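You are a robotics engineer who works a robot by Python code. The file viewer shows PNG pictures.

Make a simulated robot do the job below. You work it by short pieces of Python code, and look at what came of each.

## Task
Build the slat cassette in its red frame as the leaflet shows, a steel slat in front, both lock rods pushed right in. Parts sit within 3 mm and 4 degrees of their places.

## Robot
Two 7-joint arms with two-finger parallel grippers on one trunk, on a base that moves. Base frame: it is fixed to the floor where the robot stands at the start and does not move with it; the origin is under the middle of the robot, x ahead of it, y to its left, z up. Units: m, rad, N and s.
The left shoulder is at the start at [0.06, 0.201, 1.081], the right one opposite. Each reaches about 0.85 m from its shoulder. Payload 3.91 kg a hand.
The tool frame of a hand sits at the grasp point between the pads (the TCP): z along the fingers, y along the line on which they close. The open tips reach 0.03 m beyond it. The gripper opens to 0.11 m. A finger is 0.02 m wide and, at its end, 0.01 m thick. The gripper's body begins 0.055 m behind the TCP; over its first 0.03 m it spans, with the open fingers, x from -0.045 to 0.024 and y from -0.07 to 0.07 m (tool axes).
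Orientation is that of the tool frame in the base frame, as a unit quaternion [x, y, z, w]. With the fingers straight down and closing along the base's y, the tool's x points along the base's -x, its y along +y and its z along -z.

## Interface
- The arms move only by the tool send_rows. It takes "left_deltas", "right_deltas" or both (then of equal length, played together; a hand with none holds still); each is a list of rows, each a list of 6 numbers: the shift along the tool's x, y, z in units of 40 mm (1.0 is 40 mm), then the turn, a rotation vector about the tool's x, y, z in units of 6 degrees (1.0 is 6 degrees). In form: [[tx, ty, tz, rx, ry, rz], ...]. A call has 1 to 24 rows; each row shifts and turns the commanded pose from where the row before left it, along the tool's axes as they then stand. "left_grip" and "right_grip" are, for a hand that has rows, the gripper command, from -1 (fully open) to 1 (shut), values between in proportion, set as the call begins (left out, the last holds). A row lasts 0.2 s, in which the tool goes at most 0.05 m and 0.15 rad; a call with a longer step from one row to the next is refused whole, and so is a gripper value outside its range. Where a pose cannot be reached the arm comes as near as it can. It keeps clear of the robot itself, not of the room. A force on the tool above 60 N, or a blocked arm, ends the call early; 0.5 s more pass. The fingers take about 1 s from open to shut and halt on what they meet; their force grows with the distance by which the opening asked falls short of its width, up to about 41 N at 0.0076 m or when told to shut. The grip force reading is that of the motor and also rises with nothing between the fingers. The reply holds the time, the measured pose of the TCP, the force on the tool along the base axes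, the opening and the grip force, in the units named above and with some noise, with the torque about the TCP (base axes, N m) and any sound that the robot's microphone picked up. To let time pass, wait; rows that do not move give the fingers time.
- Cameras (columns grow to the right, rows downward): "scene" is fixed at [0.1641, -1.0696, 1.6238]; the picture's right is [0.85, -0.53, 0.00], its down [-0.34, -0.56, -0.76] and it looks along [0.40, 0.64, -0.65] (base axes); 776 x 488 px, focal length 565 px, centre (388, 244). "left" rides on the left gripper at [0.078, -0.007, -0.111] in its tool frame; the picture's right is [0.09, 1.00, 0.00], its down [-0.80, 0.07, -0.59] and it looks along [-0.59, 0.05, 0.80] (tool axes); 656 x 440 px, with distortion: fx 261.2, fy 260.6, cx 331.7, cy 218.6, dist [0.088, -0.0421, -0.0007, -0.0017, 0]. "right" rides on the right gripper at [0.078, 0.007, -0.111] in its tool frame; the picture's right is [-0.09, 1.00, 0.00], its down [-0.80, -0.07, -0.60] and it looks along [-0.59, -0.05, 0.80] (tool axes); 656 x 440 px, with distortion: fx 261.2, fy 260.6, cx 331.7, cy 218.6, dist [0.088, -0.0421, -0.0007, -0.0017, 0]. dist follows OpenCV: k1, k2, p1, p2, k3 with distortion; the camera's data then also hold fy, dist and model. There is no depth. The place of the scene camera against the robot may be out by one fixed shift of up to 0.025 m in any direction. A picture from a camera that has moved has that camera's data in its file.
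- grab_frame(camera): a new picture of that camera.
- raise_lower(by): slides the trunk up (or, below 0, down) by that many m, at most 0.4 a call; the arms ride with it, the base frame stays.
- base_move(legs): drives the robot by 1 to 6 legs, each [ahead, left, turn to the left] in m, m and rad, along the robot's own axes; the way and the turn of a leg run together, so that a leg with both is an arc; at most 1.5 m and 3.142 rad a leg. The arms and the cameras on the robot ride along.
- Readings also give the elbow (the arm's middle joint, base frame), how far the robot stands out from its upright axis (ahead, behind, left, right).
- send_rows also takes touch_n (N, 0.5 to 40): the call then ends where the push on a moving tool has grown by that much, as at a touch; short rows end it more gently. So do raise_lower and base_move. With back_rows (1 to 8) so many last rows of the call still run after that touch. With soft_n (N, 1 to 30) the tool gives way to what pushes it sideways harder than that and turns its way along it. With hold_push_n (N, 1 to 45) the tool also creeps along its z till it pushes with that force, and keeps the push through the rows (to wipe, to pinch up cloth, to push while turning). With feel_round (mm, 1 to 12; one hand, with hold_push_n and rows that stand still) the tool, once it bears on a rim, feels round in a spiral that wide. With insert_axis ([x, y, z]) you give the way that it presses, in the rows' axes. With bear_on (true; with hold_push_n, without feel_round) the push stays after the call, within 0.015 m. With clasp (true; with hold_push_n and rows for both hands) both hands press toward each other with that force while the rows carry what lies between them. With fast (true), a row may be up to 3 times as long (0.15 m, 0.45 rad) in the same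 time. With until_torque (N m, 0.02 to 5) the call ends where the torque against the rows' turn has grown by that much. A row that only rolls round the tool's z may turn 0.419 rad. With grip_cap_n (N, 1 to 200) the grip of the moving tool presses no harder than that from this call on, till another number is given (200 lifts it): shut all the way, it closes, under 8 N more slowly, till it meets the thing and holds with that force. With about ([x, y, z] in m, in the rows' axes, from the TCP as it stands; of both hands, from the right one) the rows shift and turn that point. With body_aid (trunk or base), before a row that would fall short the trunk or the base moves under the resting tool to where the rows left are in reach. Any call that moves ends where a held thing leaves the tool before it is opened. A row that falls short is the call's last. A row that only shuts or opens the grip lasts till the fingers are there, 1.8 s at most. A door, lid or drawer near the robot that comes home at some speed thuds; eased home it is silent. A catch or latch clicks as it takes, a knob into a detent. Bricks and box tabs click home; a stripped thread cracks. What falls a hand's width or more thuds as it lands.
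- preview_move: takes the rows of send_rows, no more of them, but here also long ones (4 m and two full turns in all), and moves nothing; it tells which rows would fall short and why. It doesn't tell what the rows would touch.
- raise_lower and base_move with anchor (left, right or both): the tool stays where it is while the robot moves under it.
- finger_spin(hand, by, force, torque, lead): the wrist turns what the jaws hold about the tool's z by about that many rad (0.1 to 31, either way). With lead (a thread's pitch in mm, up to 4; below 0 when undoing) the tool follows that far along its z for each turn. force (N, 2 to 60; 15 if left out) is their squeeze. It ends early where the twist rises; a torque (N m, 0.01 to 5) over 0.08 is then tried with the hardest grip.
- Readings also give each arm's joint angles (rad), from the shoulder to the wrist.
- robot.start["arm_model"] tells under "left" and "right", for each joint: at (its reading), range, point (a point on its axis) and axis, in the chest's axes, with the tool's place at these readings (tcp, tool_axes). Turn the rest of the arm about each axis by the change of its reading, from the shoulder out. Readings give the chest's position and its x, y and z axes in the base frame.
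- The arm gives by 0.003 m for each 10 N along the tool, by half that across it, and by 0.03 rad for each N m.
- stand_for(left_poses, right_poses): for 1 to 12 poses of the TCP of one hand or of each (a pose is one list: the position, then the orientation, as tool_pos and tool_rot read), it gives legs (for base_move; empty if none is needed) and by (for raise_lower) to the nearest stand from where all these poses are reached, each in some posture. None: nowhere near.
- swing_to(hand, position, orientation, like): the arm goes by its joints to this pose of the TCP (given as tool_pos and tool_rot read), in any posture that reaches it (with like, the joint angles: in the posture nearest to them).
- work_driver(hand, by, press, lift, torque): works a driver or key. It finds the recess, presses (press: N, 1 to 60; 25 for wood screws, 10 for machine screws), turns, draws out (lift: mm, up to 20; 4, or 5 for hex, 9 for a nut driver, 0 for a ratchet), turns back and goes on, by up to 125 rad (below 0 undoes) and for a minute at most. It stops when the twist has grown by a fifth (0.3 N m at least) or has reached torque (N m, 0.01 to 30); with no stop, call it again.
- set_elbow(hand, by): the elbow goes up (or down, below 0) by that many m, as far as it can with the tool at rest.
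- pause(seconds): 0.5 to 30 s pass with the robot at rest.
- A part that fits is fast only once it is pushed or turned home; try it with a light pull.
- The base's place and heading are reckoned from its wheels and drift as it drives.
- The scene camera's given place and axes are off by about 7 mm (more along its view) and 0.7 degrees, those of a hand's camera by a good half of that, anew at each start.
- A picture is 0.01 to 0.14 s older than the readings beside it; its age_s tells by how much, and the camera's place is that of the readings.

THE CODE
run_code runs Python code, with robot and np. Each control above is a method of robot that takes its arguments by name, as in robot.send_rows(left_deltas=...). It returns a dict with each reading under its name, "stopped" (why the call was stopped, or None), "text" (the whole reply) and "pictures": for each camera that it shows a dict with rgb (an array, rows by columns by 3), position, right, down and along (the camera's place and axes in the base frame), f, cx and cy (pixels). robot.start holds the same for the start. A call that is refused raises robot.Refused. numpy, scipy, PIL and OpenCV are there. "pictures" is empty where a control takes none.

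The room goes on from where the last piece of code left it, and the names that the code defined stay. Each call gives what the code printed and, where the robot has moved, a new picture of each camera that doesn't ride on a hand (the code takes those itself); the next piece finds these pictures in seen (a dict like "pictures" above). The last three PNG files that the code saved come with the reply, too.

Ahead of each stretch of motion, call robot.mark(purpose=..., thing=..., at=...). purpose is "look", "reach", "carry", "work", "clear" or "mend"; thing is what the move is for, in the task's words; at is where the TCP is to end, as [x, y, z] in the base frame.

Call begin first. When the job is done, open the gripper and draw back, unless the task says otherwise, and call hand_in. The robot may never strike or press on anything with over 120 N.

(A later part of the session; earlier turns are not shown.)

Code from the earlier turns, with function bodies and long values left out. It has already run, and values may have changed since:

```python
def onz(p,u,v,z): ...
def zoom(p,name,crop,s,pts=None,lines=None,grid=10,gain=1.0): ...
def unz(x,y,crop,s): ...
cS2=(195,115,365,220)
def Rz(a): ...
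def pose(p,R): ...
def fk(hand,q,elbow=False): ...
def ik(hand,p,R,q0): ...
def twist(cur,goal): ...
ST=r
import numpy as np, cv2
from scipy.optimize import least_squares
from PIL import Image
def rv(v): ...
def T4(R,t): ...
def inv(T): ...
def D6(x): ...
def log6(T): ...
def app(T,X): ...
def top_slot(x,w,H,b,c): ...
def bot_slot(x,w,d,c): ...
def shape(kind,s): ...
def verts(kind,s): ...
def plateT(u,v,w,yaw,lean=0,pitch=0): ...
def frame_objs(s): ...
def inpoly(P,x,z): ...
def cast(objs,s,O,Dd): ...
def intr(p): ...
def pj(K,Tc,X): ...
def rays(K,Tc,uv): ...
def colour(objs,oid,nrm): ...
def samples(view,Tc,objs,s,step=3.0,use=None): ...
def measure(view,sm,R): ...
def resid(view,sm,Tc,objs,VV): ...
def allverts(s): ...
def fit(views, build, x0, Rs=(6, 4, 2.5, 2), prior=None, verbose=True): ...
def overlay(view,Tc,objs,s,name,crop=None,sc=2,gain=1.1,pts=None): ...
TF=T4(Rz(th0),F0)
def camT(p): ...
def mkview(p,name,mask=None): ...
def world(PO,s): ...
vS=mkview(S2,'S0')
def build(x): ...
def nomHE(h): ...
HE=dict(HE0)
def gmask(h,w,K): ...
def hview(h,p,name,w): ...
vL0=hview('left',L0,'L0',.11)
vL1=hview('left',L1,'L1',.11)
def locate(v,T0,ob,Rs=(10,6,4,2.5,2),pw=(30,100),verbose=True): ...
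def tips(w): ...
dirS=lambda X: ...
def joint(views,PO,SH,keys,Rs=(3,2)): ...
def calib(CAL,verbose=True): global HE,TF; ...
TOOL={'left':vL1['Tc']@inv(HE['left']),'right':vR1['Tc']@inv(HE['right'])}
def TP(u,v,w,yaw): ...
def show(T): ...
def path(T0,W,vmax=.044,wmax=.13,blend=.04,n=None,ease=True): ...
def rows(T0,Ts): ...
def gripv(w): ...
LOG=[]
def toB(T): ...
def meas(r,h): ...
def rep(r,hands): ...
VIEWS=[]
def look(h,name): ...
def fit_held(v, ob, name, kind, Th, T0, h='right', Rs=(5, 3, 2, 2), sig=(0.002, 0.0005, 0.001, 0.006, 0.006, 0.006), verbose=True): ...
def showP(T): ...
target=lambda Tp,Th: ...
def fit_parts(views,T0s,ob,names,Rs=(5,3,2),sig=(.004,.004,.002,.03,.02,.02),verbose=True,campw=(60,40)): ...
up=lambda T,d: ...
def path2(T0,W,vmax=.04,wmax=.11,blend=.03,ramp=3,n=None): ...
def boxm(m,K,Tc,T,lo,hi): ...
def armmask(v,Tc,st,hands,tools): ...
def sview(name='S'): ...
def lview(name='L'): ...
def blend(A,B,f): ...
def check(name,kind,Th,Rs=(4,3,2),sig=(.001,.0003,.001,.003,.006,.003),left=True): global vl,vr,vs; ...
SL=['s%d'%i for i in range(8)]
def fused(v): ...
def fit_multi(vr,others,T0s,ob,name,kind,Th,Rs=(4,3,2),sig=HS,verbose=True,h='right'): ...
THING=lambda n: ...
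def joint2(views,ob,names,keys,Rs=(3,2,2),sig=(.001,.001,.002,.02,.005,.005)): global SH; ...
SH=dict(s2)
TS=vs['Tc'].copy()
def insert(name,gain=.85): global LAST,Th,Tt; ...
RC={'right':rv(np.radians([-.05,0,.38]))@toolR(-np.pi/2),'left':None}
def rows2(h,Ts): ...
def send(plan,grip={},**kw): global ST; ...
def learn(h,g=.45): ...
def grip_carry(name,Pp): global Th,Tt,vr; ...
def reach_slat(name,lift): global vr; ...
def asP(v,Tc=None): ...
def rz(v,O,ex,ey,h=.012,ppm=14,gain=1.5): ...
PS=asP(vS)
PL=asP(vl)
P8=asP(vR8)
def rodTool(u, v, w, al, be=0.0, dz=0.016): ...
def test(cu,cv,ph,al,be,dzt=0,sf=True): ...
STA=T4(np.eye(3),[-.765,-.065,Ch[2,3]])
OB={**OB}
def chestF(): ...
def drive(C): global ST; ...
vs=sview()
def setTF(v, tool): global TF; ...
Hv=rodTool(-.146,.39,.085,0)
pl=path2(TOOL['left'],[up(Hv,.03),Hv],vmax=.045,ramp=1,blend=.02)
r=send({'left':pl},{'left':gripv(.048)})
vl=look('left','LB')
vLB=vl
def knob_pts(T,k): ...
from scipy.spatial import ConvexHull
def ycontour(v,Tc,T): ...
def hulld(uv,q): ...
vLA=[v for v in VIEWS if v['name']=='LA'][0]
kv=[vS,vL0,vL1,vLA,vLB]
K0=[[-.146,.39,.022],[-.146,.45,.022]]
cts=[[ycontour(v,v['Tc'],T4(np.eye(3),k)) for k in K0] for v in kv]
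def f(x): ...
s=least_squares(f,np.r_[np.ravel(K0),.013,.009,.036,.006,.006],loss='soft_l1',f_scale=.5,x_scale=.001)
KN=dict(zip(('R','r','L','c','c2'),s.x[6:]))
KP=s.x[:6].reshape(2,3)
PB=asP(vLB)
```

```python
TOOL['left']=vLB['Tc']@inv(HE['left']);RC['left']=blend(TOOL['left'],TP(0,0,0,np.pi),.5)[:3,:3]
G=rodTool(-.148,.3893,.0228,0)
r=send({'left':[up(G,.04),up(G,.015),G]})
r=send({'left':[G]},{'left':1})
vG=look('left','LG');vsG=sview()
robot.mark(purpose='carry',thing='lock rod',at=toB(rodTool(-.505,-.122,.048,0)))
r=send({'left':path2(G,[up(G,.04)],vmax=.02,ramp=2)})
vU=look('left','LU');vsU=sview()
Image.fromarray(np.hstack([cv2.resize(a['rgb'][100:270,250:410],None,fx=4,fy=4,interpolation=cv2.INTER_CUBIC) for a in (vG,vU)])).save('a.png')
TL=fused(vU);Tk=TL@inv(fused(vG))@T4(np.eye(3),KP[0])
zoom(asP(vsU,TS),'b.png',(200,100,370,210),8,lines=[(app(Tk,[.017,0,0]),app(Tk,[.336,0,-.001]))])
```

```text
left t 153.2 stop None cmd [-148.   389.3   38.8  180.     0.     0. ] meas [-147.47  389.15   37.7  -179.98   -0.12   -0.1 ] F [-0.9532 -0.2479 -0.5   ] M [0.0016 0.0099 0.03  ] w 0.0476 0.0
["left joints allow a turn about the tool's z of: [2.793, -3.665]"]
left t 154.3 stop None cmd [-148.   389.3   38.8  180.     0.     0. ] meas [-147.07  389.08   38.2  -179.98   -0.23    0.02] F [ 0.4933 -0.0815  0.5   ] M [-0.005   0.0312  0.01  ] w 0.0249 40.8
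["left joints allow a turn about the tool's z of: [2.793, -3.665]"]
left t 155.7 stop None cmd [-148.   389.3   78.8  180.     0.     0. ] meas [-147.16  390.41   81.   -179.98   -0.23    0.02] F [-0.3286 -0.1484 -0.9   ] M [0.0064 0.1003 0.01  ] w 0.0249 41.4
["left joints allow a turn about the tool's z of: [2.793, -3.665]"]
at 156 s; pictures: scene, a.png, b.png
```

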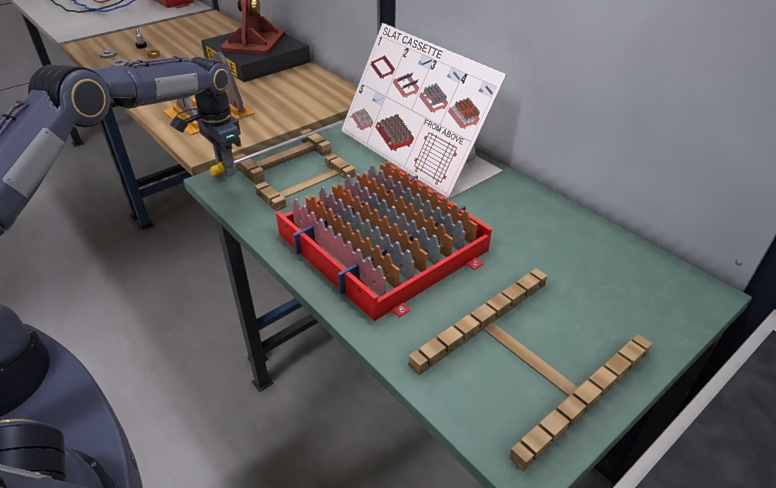

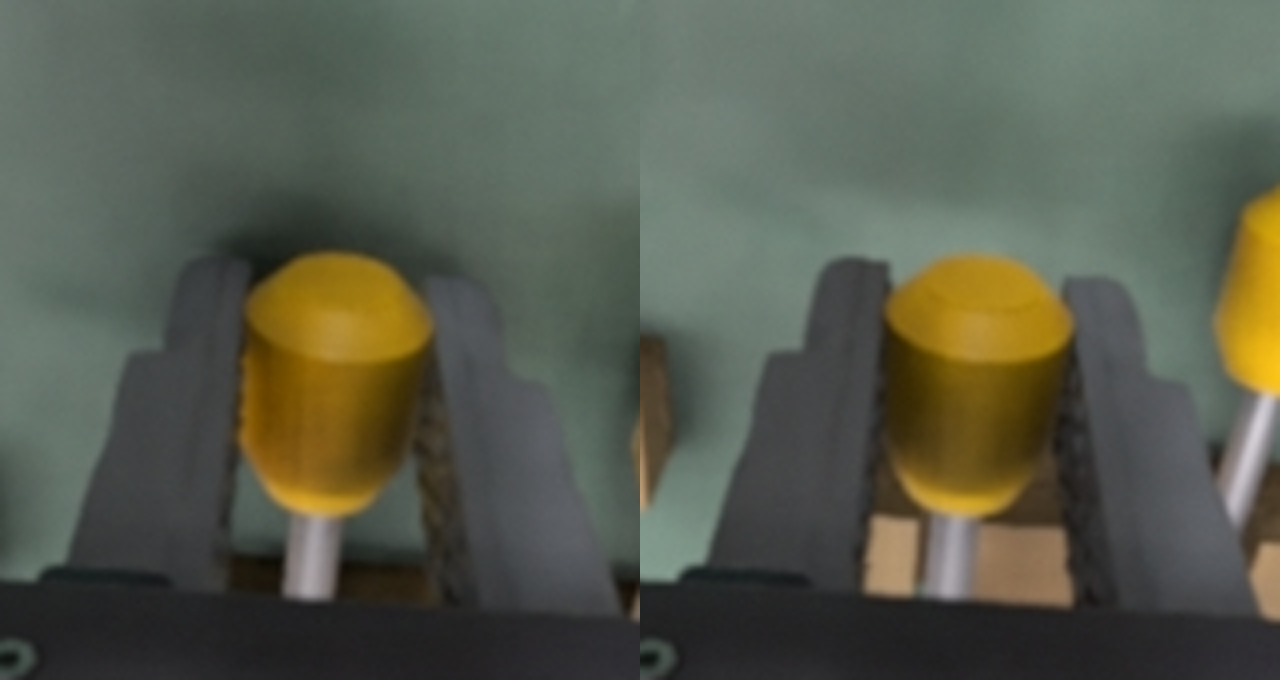

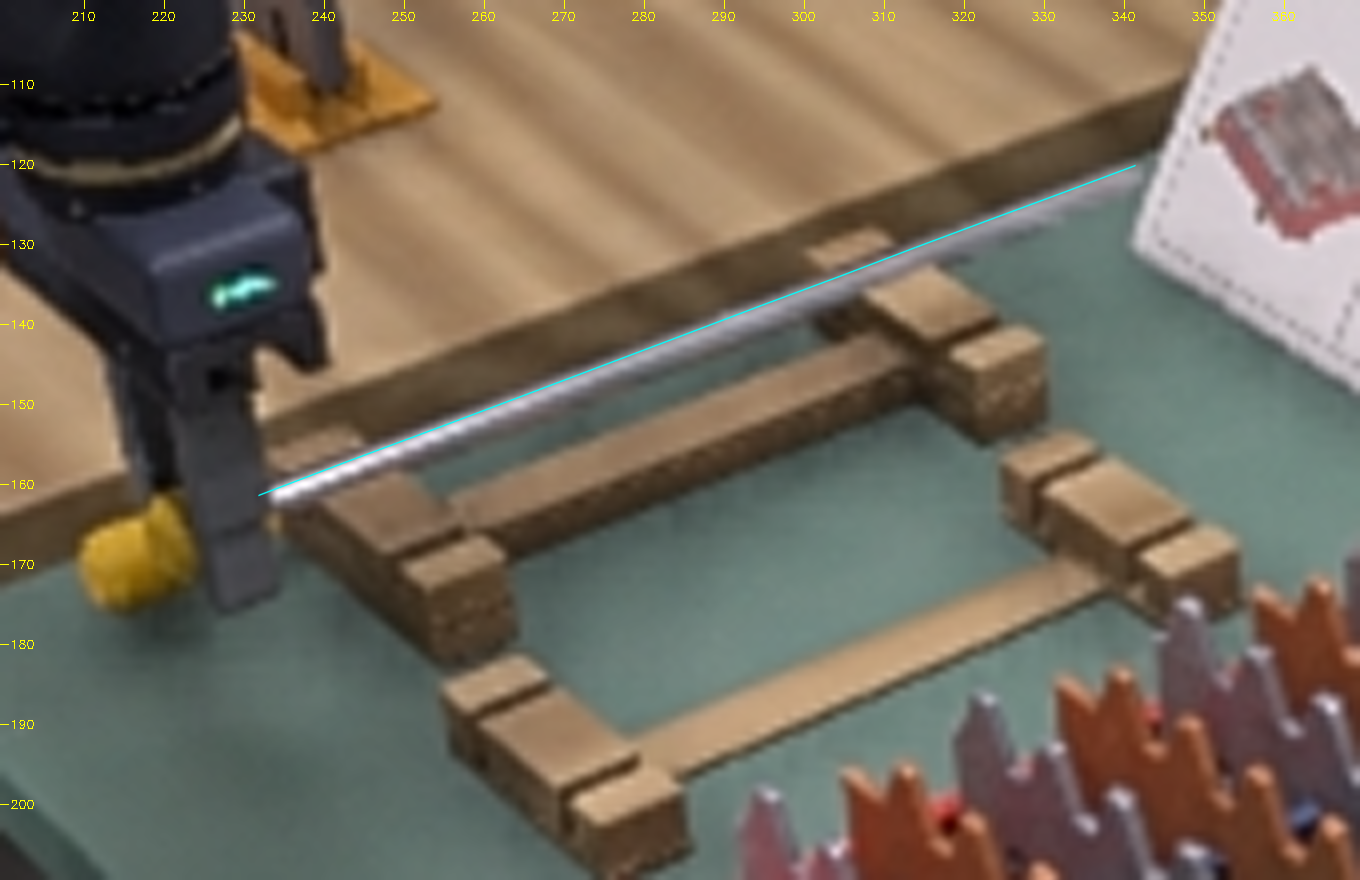

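```python
Tt=TOOL['left'];S_=rodTool(-.504,-.122,.049,0)
W=[rodTool(-.20,.33,.125,0),rodTool(-.504,-.115,.13,0),S_]
pl=path2(Tt,W,vmax=.043,blend=.025,ramp=2);pv=robot.preview_move(left_deltas=rows(Tt,pl))['text'];print(len(pl),pv)
for T in pl: print(app(T,[-.336,0,.016]).round(3),end=' ')
if 'every row' in pv:
    r=send({'left':pl});print(r['left_joint angles'])
    vl=look('left','LC');vs=sview()
    TL=fused(vl);print(show(TL))
    Hk=inv(G)@T4(np.eye(3),KP[0]);Tk=TL@Hk
    zoom(asP(vs,TS),'a.png',(325,265,385,315),20,lines=[(app(Tk,[.017,0,0]),app(Tk,[.336,0,0]))],pts=[[-.154,-.122,.048]])
    zoom(asP(vs,TS),'b.png',(140,250,400,430),5,lines=[(app(Tk,[.017,0,0]),app(Tk,[.336,0,0]))],pts=[[-.154,-.122,.048]])
    overlay(vl,TL@HE['left'],OB,SH,'c.png',None,2)
```

```text
19 every row is in reach
[0.181 0.381 0.072] [0.166 0.364 0.089] [0.144 0.339 0.115] [0.121 0.308 0.125] [0.097 0.273 0.126] [0.073 0.238 0.126] [0.049 0.203 0.126] [0.025 0.168 0.127] [0.001 0.133 0.127] [-0.023  0.098  0.128] [-0.046  0.063  0.128] [-0.07   0.028  0.128] [-0.094 -0.007  0.129] [-0.118 -0.042  0.129] [-0.142 -0.077  0.13 ] [-0.163 -0.109  0.125] [-0.168 -0.118  0.091] [-0.168 -0.121  0.063] [-0.168 -0.122  0.049] left t 160.0 stop None cmd [-504. -122.   65.  180.    0.    0.] meas [-504.34 -120.37   65.7   179.9    -0.11    0.01] F [-0.0824  0.115  -1.3   ] M [ 0.0114  0.0691 -0.01  ] w 0.0249 41.0
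["left joints allow a turn about the tool's z of: [4.887, -2.618]"]
[-0.976, 0.766, -0.082, 2.075, -0.276, 0.599, 1.155]
[-504.3  -120.63   66.14  179.89   -0.07    0.07]
at 160 s; pictures: scene, a.png, b.png, c.png
```

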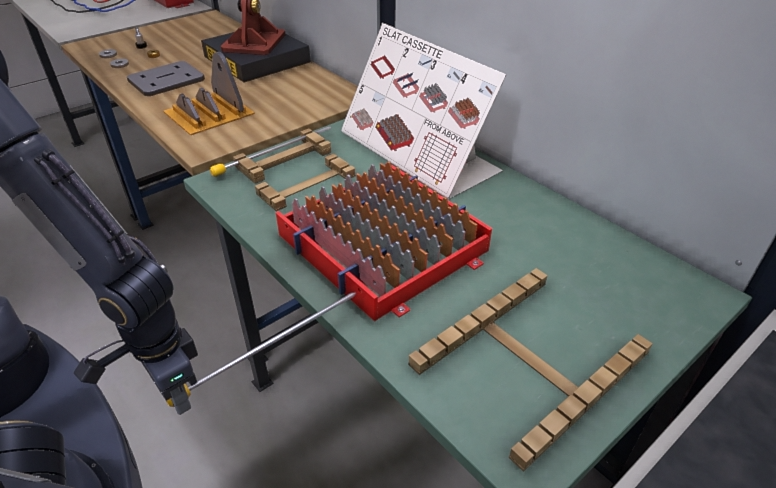

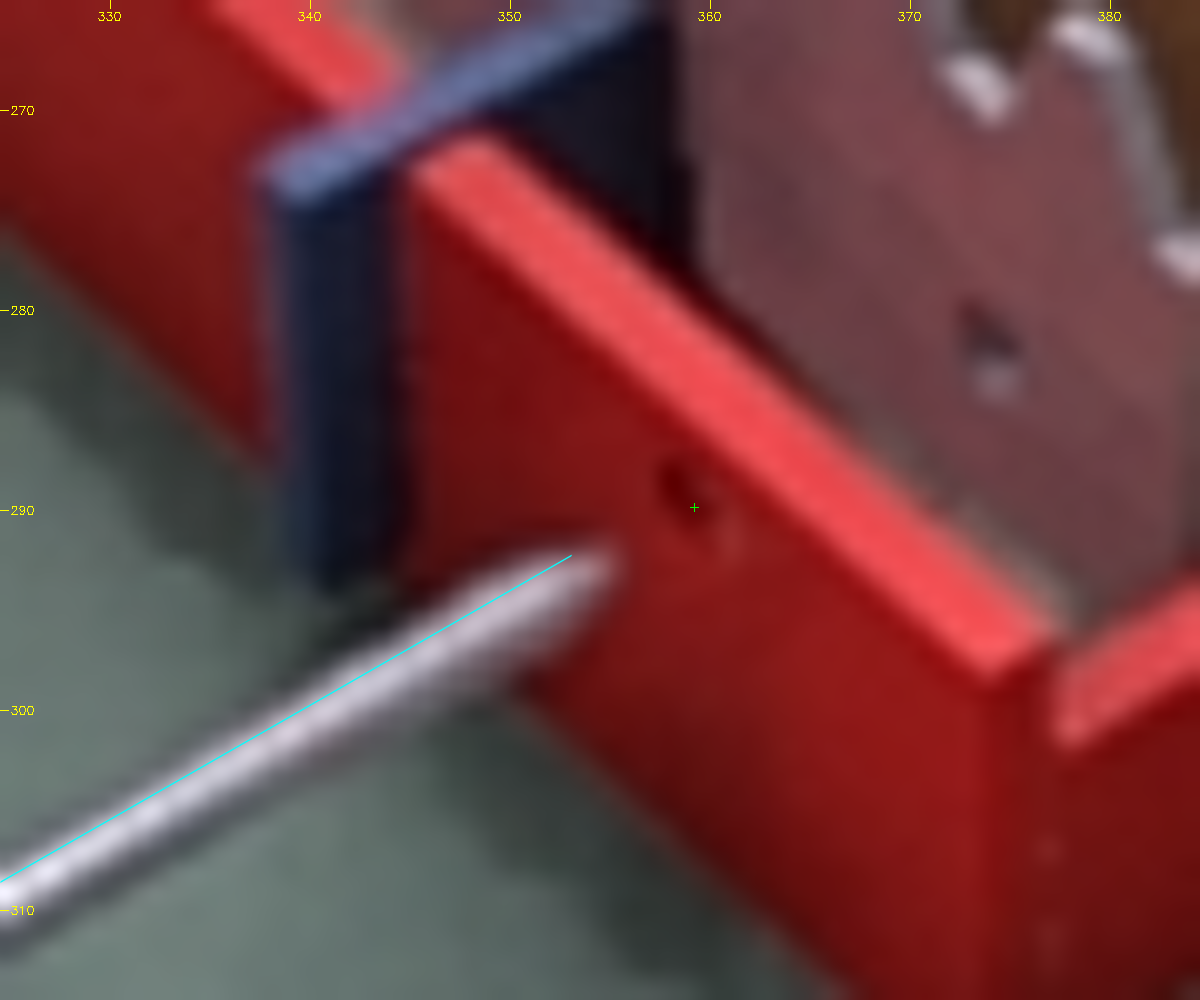

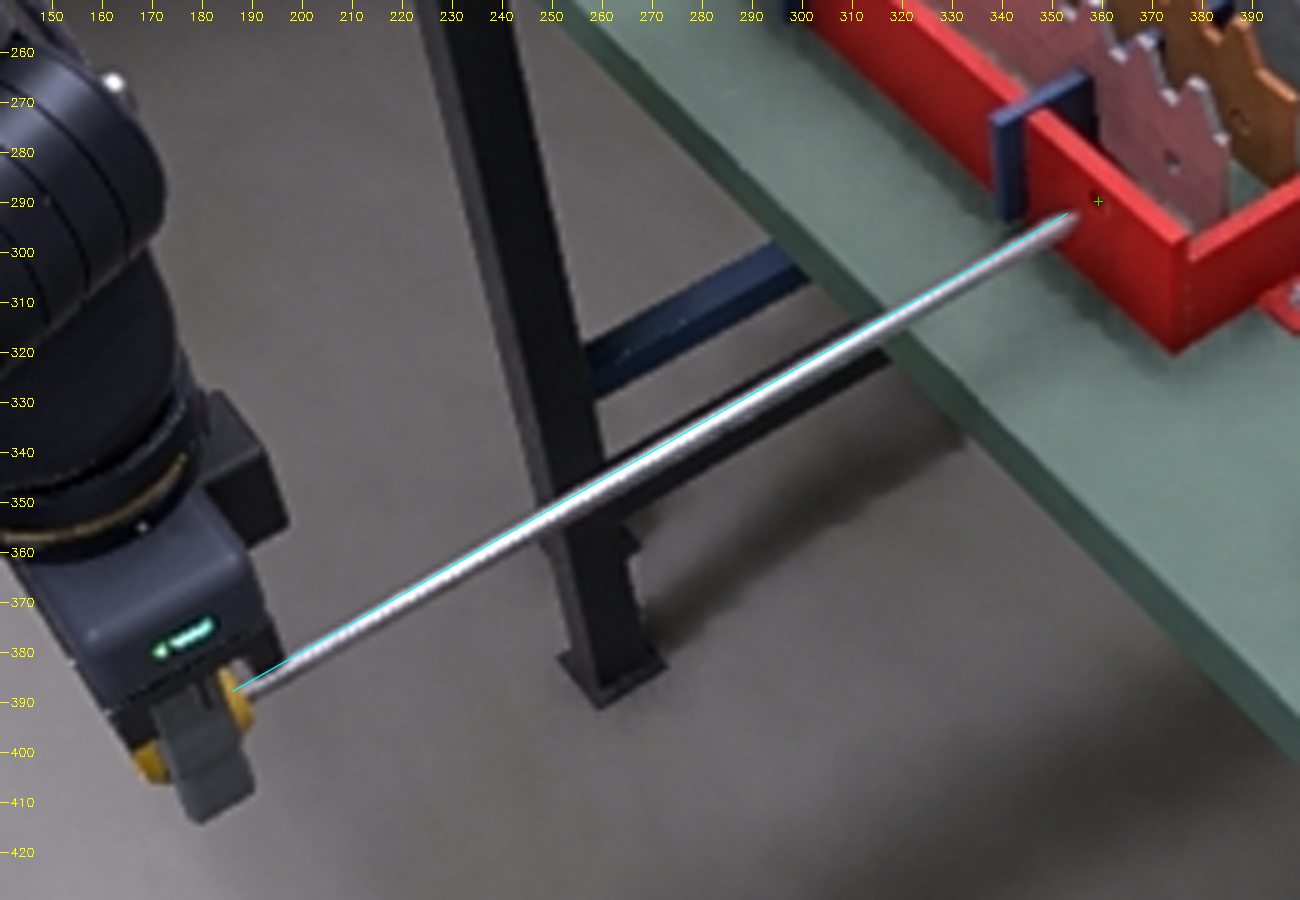

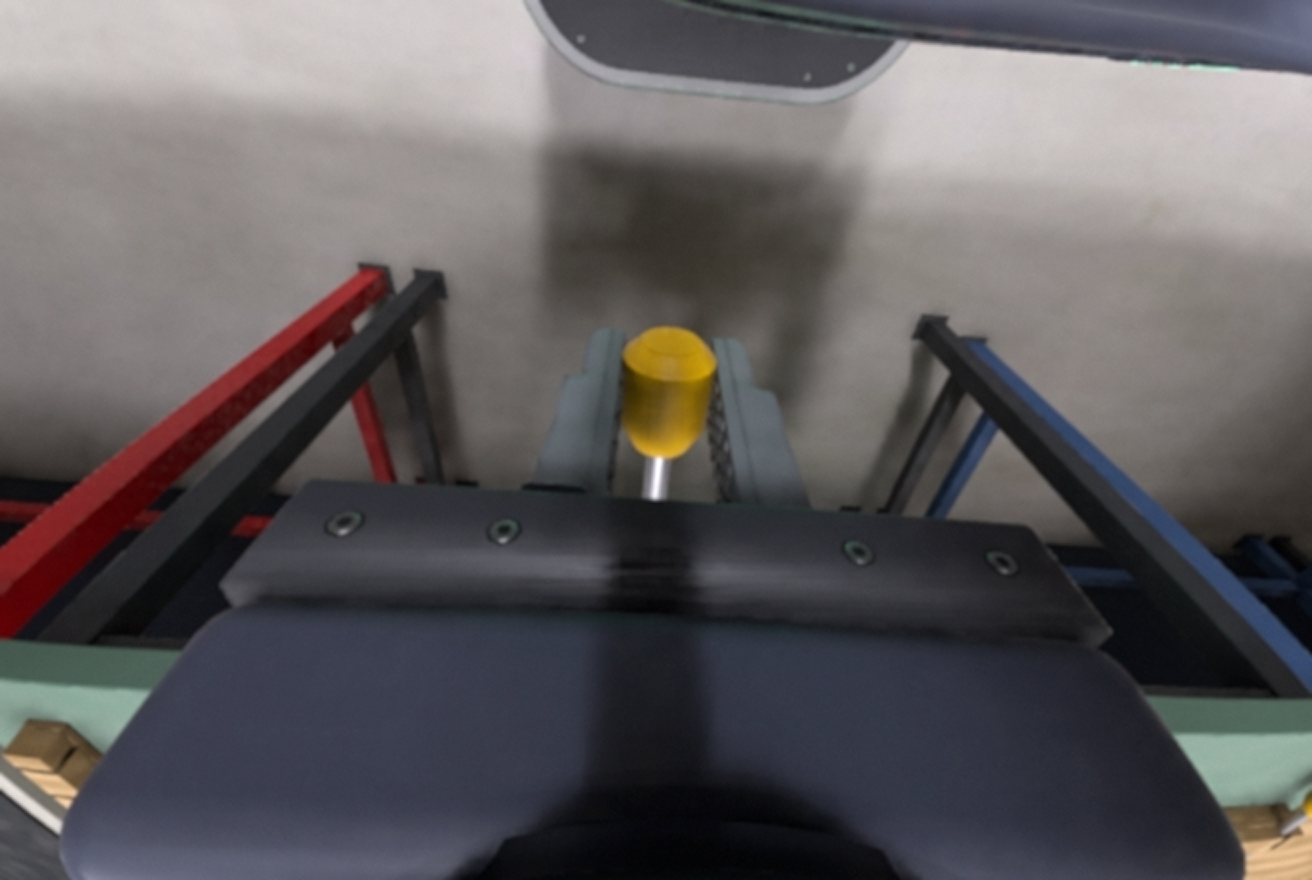

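```python
fw=lambda T,d,dv=0,dw=0:T4(T[:3,:3],T[:3,3]+[d,dv,dw])
robot.mark(purpose='work',thing='lock rod',at=toB(rodTool(-.171,-.122,.048,0)))
Tt=TOOL['left']
r=send({'left':[fw(Tt,d) for d in (.006,.012,.02,.03,.04,.05,.06,.07)]},touch_n=7)
def rodview(crop=(325,255,415,320),s=14):
    global vs,vl,TL
    vl=look('left','LC');vs=sview();TL=fused(vl);Tk=TL@Hk;print(show(TL),'tip',app(Tk,[.338,0,0])*1000)
    zoom(asP(vs,TS),'a.png',crop,s,gain=1.2)
rodview()
```

```text
left t 163.8 stop None cmd [-434. -122.   65.  180.    0.    0.] meas [-433.57 -120.21   66.    179.79   -0.33    0.14] F [ 0.1321 -0.4273 -1.5   ] M [-0.01    0.1233  0.06  ] w 0.0249 40.5
["left joints allow a turn about the tool's z of: [4.712, -3.142]"]
[-433.93 -120.02   65.46  179.83   -0.27    0.12] tip [ -95.0377 -120.9601   47.9872]
at 164 s; pictures: scene, a.png
```

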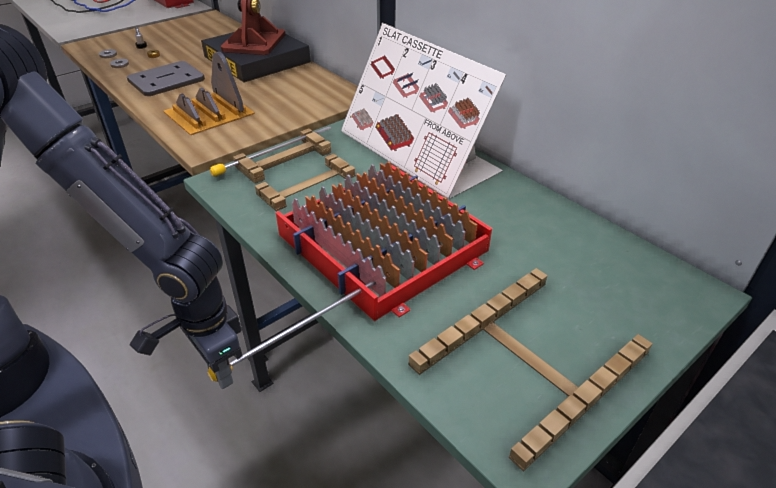

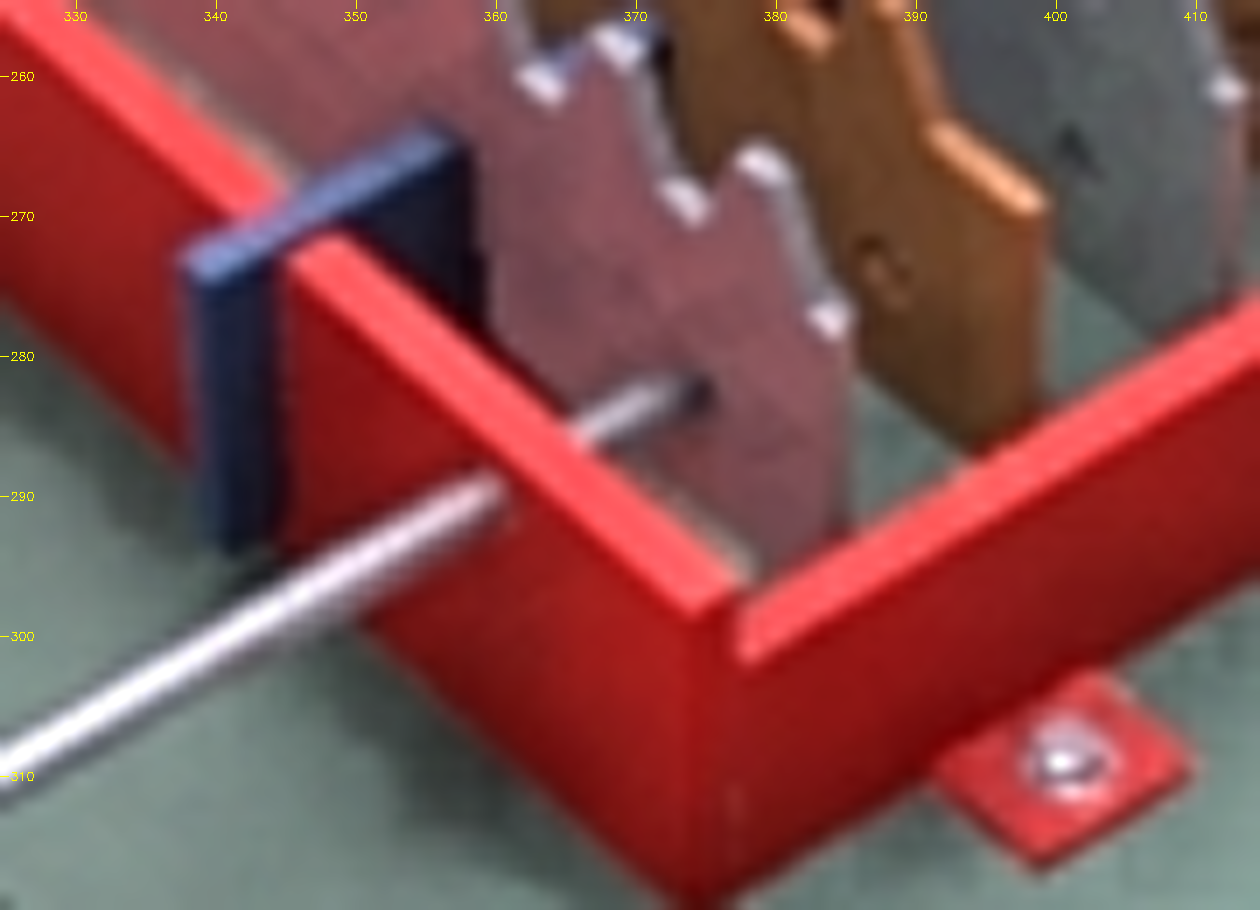

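```python
Tt=TOOL['left'];ds=[.03,.06,.09,.12,.15,.18,.21,.235,.248,.254,.258,.261,.264,.267,.270]
r=send({'left':[fw(Tt,d,-.0007*min(1,d/.15),-.0012*min(1,d/.15)) for d in ds]},touch_n=14)
rodview((325,200,505,330),8)
overlay(vl,TL@HE['left'],OB,SH,'c.png',(0,0,656,380),2);
```

```text
left t 175.5 stop stopped in row 15 (left hand): the force on the tool changed by as much as was asked; the commanded pose now lies on the row's line, as far along as the tool got cmd [-174.77 -121.23   62.9  -179.87    0.03    0.34] meas [-174.77 -121.23   62.9  -179.87    0.03    0.34] F [-0.2976  1.2655 -0.6   ] M [0.0146 0.1496 0.03  ] w 0.0249 40.3
["left joints allow a turn about the tool's z of: [3.84, -2.793]", "stopped in row 15 (left hand): the force on the tool changed by as much as was asked; the commanded pose now lies on the row's line, as far along as the tool got"]
[-174.03 -121.2    63.46 -179.88    0.05    0.25] tip [ 164.954  -120.3575   47.8718]
at 175 s; pictures: scene, a.png, c.png
```

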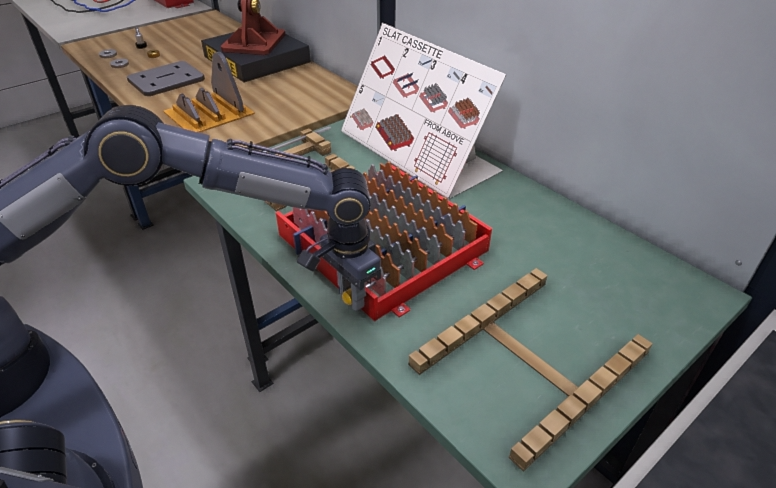

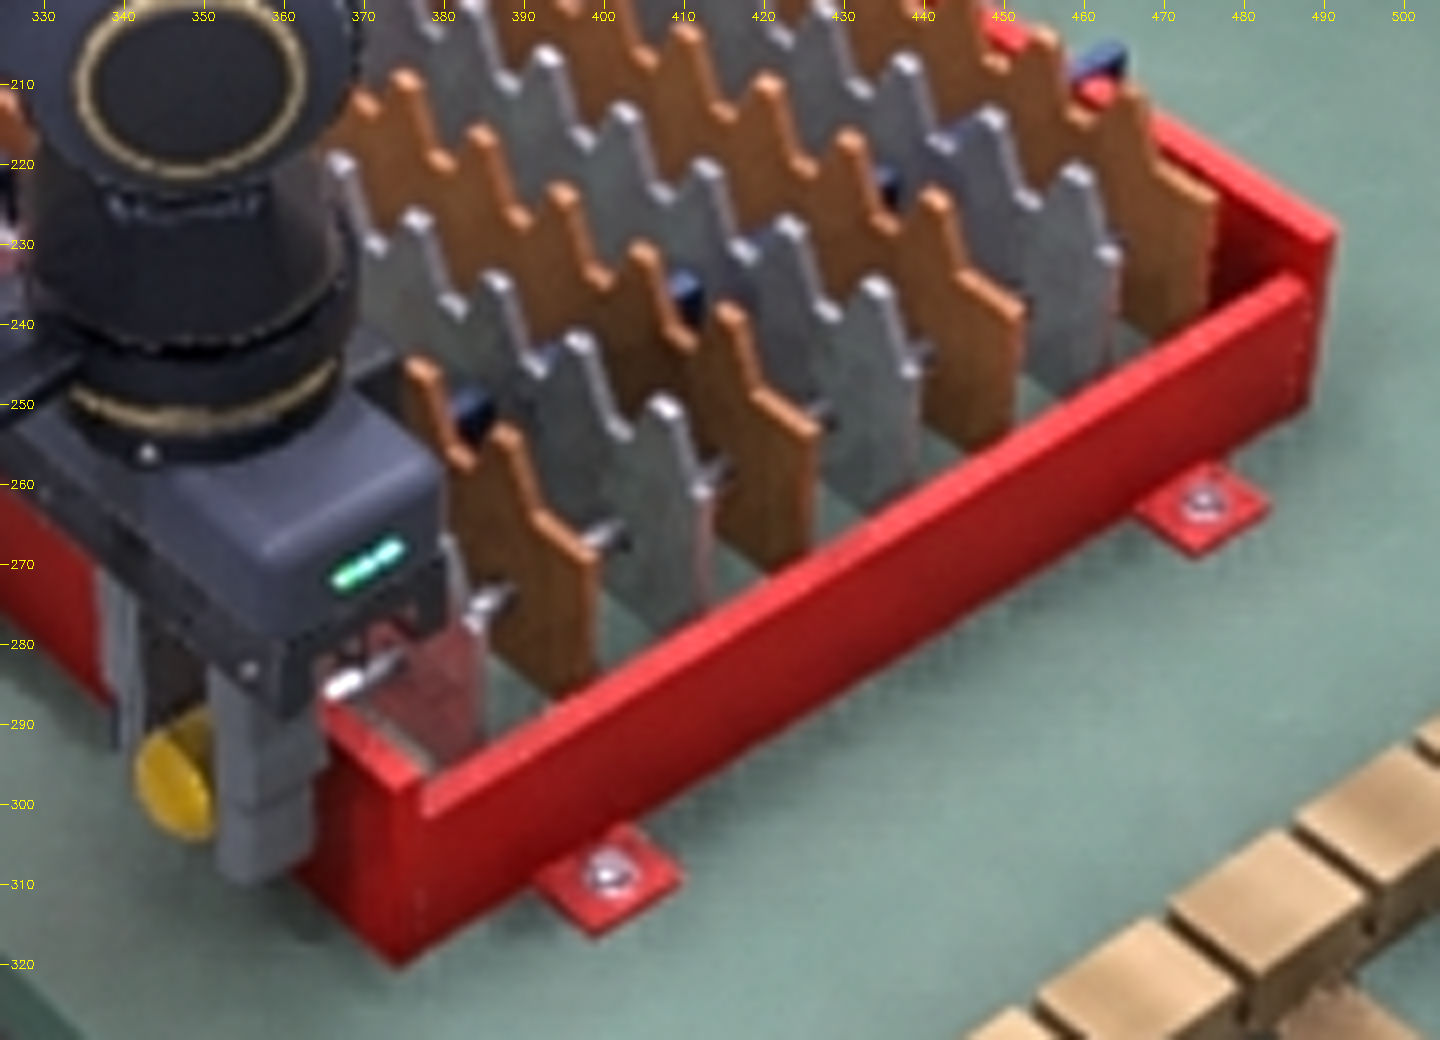

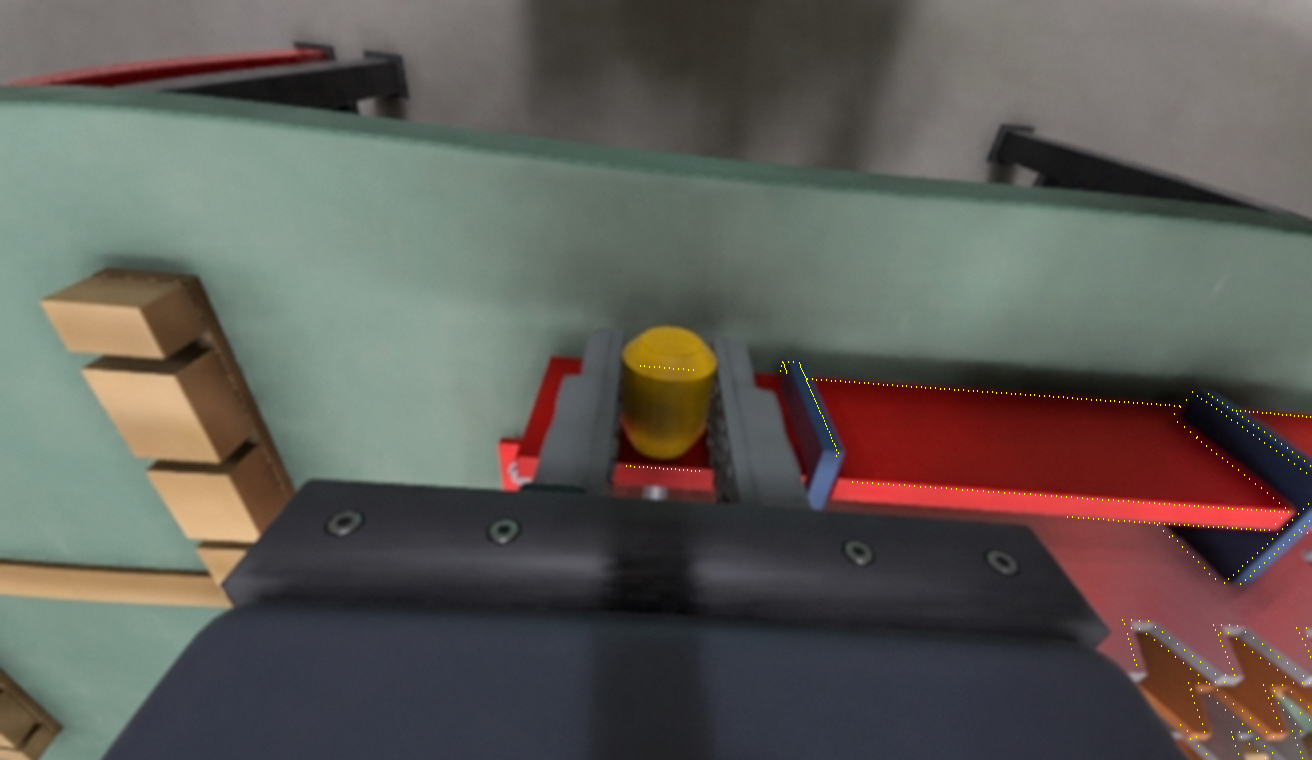

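```python
def knobfit(vws,T0,free=(0,1,2)):
    cs=[ycontour(v,v['Tc'],T0) for v in vws]
    def f(x):
        p=T0[:3,3].copy();p[list(free)]=x;return np.concatenate([hulld(pj(v['K'],v['Tc'],knob_pts(T4(T0[:3,:3],p),KN)),c) for v,c in zip(vws,cs)])
    s=least_squares(f,T0[:3,3][list(free)],loss='soft_l1',f_scale=.4,x_scale=.001);p=T0[:3,3].copy();p[list(free)]=s.x;print('knob',p*1000,'med',np.median(abs(s.fun)).round(2),'gap',((-.154-p[0]-KN['L']/2)*1000).round(2));return p
vl['mask'][150:240,305:362]=1
locate(vl,TL@HE['left'],OB,Rs=(4,2.5,2),pw=(200,400));Tv=vl['Tc']@inv(HE['left']);print(show(Tv),(Tv@Hk)[:3,3])
p=knobfit([vl],T4(np.eye(3),(Tv@Hk)[:3,3]));p=knobfit([vl],T4(np.eye(3),[p[0],p[1],.048]),(0,1))
zoom(vl,'a.png',(290,150,380,255),10,gain=1.5)
```

```text
LC 205 med|e| 0.30 inl 0.95
  d [-0.0009  0.001   0.002   0.0018  0.0009 -0.0027] sd [0.0003 0.0003 0.0005 0.0015 0.0019 0.0007]
[-172.14 -121.78   62.29 -179.73   -0.05    0.19] [-0.1712 -0.1217  0.0464]
Traceback (most recent call last):
  File "code74", line 9, in <module>
    p=knobfit([vl],T4(np.eye(3),(Tv@Hk)[:3,3]));p=knobfit([vl],T4(np.eye(3),[p[0],p[1],.048]),(0,1))
  File "code74", line 6, in knobfit
    s=least_squares(f,T0[:3,3][list(free)],loss='soft_l1',f_scale=.4,x_scale=.001);p=T0[:3,3].copy();p[list(free)]=s.x;print('knob',p*1000,'med',np.median(abs(s.fun)).round(2),'gap',((-.154-p[0]-KN['L']/2)*1000).round(2));return p
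  File "code74", line 5, in f
    p=T0[:3,3].copy();p[list(free)]=x;return np.concatenate([hulld(pj(v['K'],v['Tc'],knob_pts(T4(T0[:3,:3],p),KN)),c) for v,c in zip(vws,cs)])
                                                             ~~~~~^^^^^^^^^^^^^^^^^^^^^^^^^^^^^^^^^^^^^^^^^^^^^^^^^^^
  File "code69", line 13, in hulld
    E=ConvexHull(uv).equations;return (q@E[:,:2].T+E[:,2]).max(1)
      ~~~~~~~~~~^^^^
scipy.spatial._qhull.QhullError: QH6421 qhull internal error (qh_maxsimplex): qh.MAXwidth required for qh_maxsimplex.  Used to estimate determinate

While executing:  | qhull i Qt
Options selected for Qhull 2020.2.r 2020/08/31:
  run-id 1113477855  incidence  Qtriangulate  _pre-merge  _zero-centrum
  _max-width  0  Error-roundoff 8.6e-12  _one-merge 4.3e-11
  _near-inside 2.1e-10  Visible-distance 1.7e-11  U-max-coplanar 1.7e-11
  Width-outside 3.4e-11  _wide-facet 1e-10  _maxoutside 5.1e-11

A Qhull internal error has occurred.  Please send the input and output to
qhull_bug@qhull.org. If you can duplicate the error with logging ('T4z'), please
include the log file.
at 175 s; pictures: none, as the robot has not moved
```

```python
def ycontour(v,Tc,T):
    uv=pj(v['K'],Tc,knob_pts(T,KN));lo=np.maximum(uv.min(0)-9,0).astype(int);hi=(uv.max(0)+10).astype(int);im=v['rgb'][lo[1]:hi[1],lo[0]:hi[0]].astype(np.float32)
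    y=cv2.resize((np.minimum(im[...,0],im[...,1])-im[...,2]),None,fx=4,fy=4,interpolation=cv2.INTER_CUBIC);c=((uv.mean(0)-lo)*4).astype(int)
    th=.45*np.median(y[c[1]-12:c[1]+12,c[0]-12:c[0]+12]);n,lab=cv2.connectedComponents((y>th).astype(np.uint8))
    m=(lab==lab[c[1],c[0]]).astype(np.uint8);ct=max(cv2.findContours(m,cv2.RETR_EXTERNAL,cv2.CHAIN_APPROX_NONE)[0],key=len)[::4,0];q=(ct+.5)/4-.5+lo
    return q[(q[:,1]>2)]
p=knobfit([vl],T4(np.eye(3),(Tv@Hk)[:3,3]));p=knobfit([vl],T4(np.eye(3),[p[0],p[1],.0475]),(0,1))
zoom(vl,'a.png',(290,150,380,255),10,gain=1.5)
```

```text
knob [-172.2565 -121.7773   49.8097] med 0.51 gap 1.44
knob [-171.1248 -121.5224   47.5   ] med 0.74 gap 0.31
at 175 s; pictures: a.png
```

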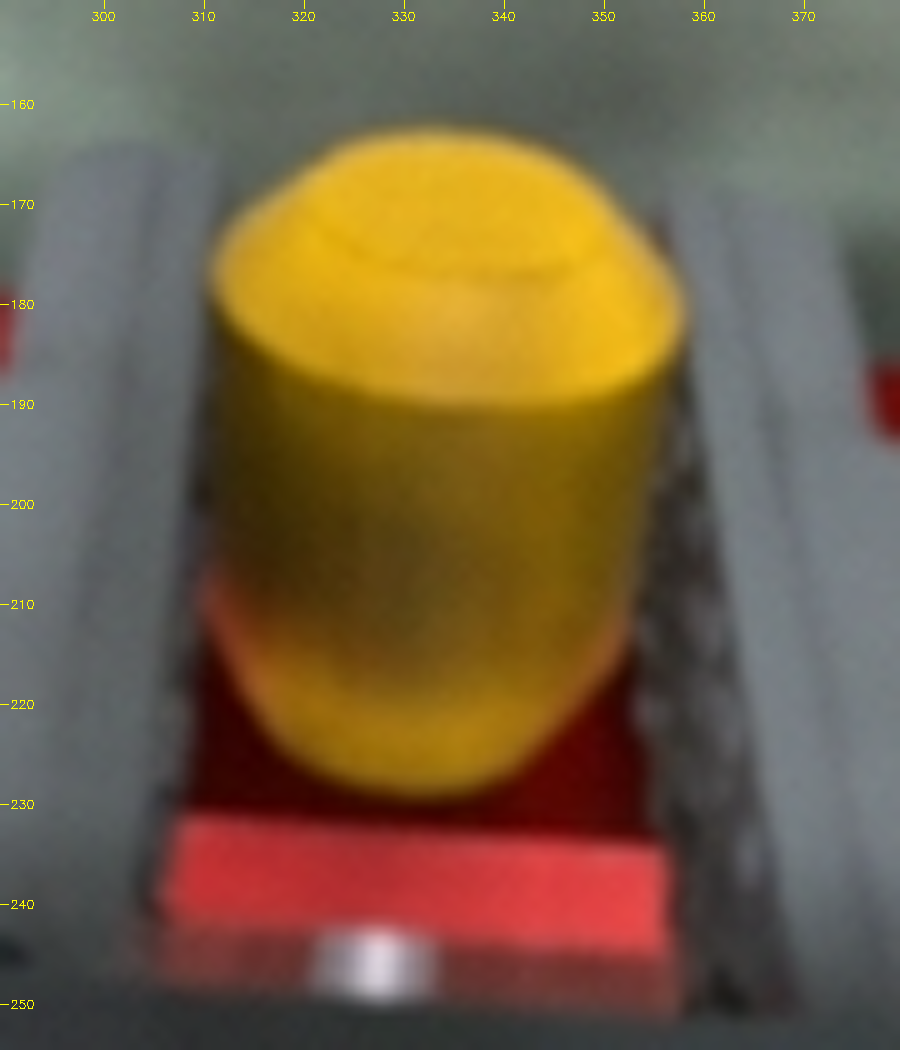

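```python
TOOL['left']=Tv;Tt=Tv
r=send({'left':[fw(Tt,.001),fw(Tt,.002),fw(Tt,.002),fw(Tt,.002)]});print(r.get('left_mean force'))
```

```text
left t 176.3 stop None cmd [-170.14 -121.78   62.29 -179.73   -0.05    0.19] meas [-174.67 -121.25   63.1   179.9    -0.2     0.36] F [-7.0049  1.1579 -1.7   ] M [ 0.0342  0.2072 -0.04  ] w 0.0249 40.7
["left joints allow a turn about the tool's z of: [3.84, -2.793]"]
[-7.43, 0.43, -1.87]
at 176 s; pictures: scene
```

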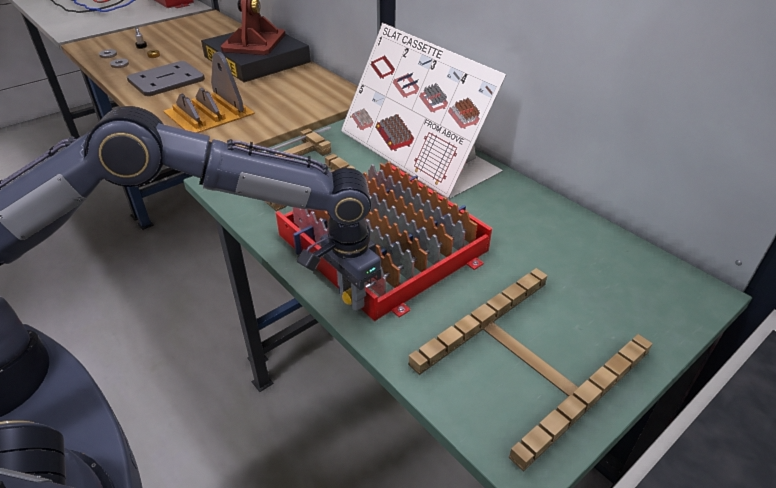

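```python
Tt=TOOL['left'];dvb=.195
robot.mark(purpose='clear',thing='lock rod',at=toB(up(Tt,.07)))
r=send({'left':[Tt]},{'left':gripv(.044)})
Hv=rodTool(-.148,.449-dvb,.10,0)
robot.mark(purpose='reach',thing='second lock rod',at=toB(rodTool(-.148,.449,.023,0)))
pl=path2(Tt,[fw(Tt,-.006,0,.07),fw(Hv,-.015,-.08,.018),Hv],vmax=.046,blend=.02,ramp=1);print(len(pl))
r=send({'left':pl})
vl=look('left','LD');locate(vl,fused(vl)@HE['left'],OB,Rs=(6,4,2.5,2),pw=(200,400));Tv=vl['Tc']@inv(HE['left']);print(show(Tv));setTF(vl,Tv)
c=chestF();print(show(c))
r=drive(T4(c[:3,:3],c[:3,3]+[-.003,dvb,0]))
vl=look('left','LE');locate(vl,fused(vl)@HE['left'],OB,Rs=(10,6,4,2.5,2),pw=(60,200));Tv=vl['Tc']@inv(HE['left']);print(show(Tv))
overlay(vl,vl['Tc'],OB,SH,'a.png',None,2);p=knobfit([vl],T4(np.eye(3),KP[1]),(0,1))
```

```text
left t 177.9 stop None cmd [-170.14 -121.78   62.29 -179.73   -0.05    0.19] meas [-174.64 -121.66   63.3  -179.98    0.23   -0.02] F [-0.1647  0.2299 -0.1   ] M [-0.0214 -0.0066  0.    ] w 0.0439 0.0
["left joints allow a turn about the tool's z of: [3.84, -2.793]"]
11
left t 180.7 stop None cmd [-148.  254.  116.  180.    0.    0.] meas [-148.64  255.75  116.8   179.45    0.11   -0.01] F [0.3449 0.2471 0.    ] M [ 0.0099 -0.0016 -0.03  ] w 0.0439 0.0
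["left joints allow a turn about the tool's z of: [3.142, -3.491]"]
LD 485 med|e| 0.30 inl 0.89
  d [-0.001  -0.0021  0.0004  0.0019  0.0021 -0.0041] sd [0.0002 0.0002 0.0003 0.0009 0.0012 0.0007]
[-150.09  254.8   115.12  179.79    0.06   -0.15]
TF [ 0.6204 -0.2801  0.8468] 0.15923295489325762
[-764.64  -64.77  234.3     0.37    0.08   -0.02]
leg [-0.0017277661652397136, 0.1950154220159992, 0.0]
left t 182.3 stop None cmd [-150.66  446.75  117.7   179.71    0.11   -0.01] meas [-150.66  446.75  117.7   179.71    0.11   -0.01] F [0.0317 0.1975 0.3   ] M [ 0.0379 -0.0162  0.01  ] w 0.0439 0.0
chest [-765.52  128.41  235.1     0.33    0.09   -0.08]
LE 129 med|e| 0.26 inl 0.89
  d [-0.0027  0.0002  0.0005 -0.0024  0.0056  0.0052] sd [0.0021 0.0015 0.0013 0.0031 0.0051 0.0028]
[-150.43  445.72  117.53  179.65    0.24    0.43]
knob [-145.2707  447.5226   23.4936] med 0.23 gap -25.54
at 182 s; pictures: scene, a.png
```

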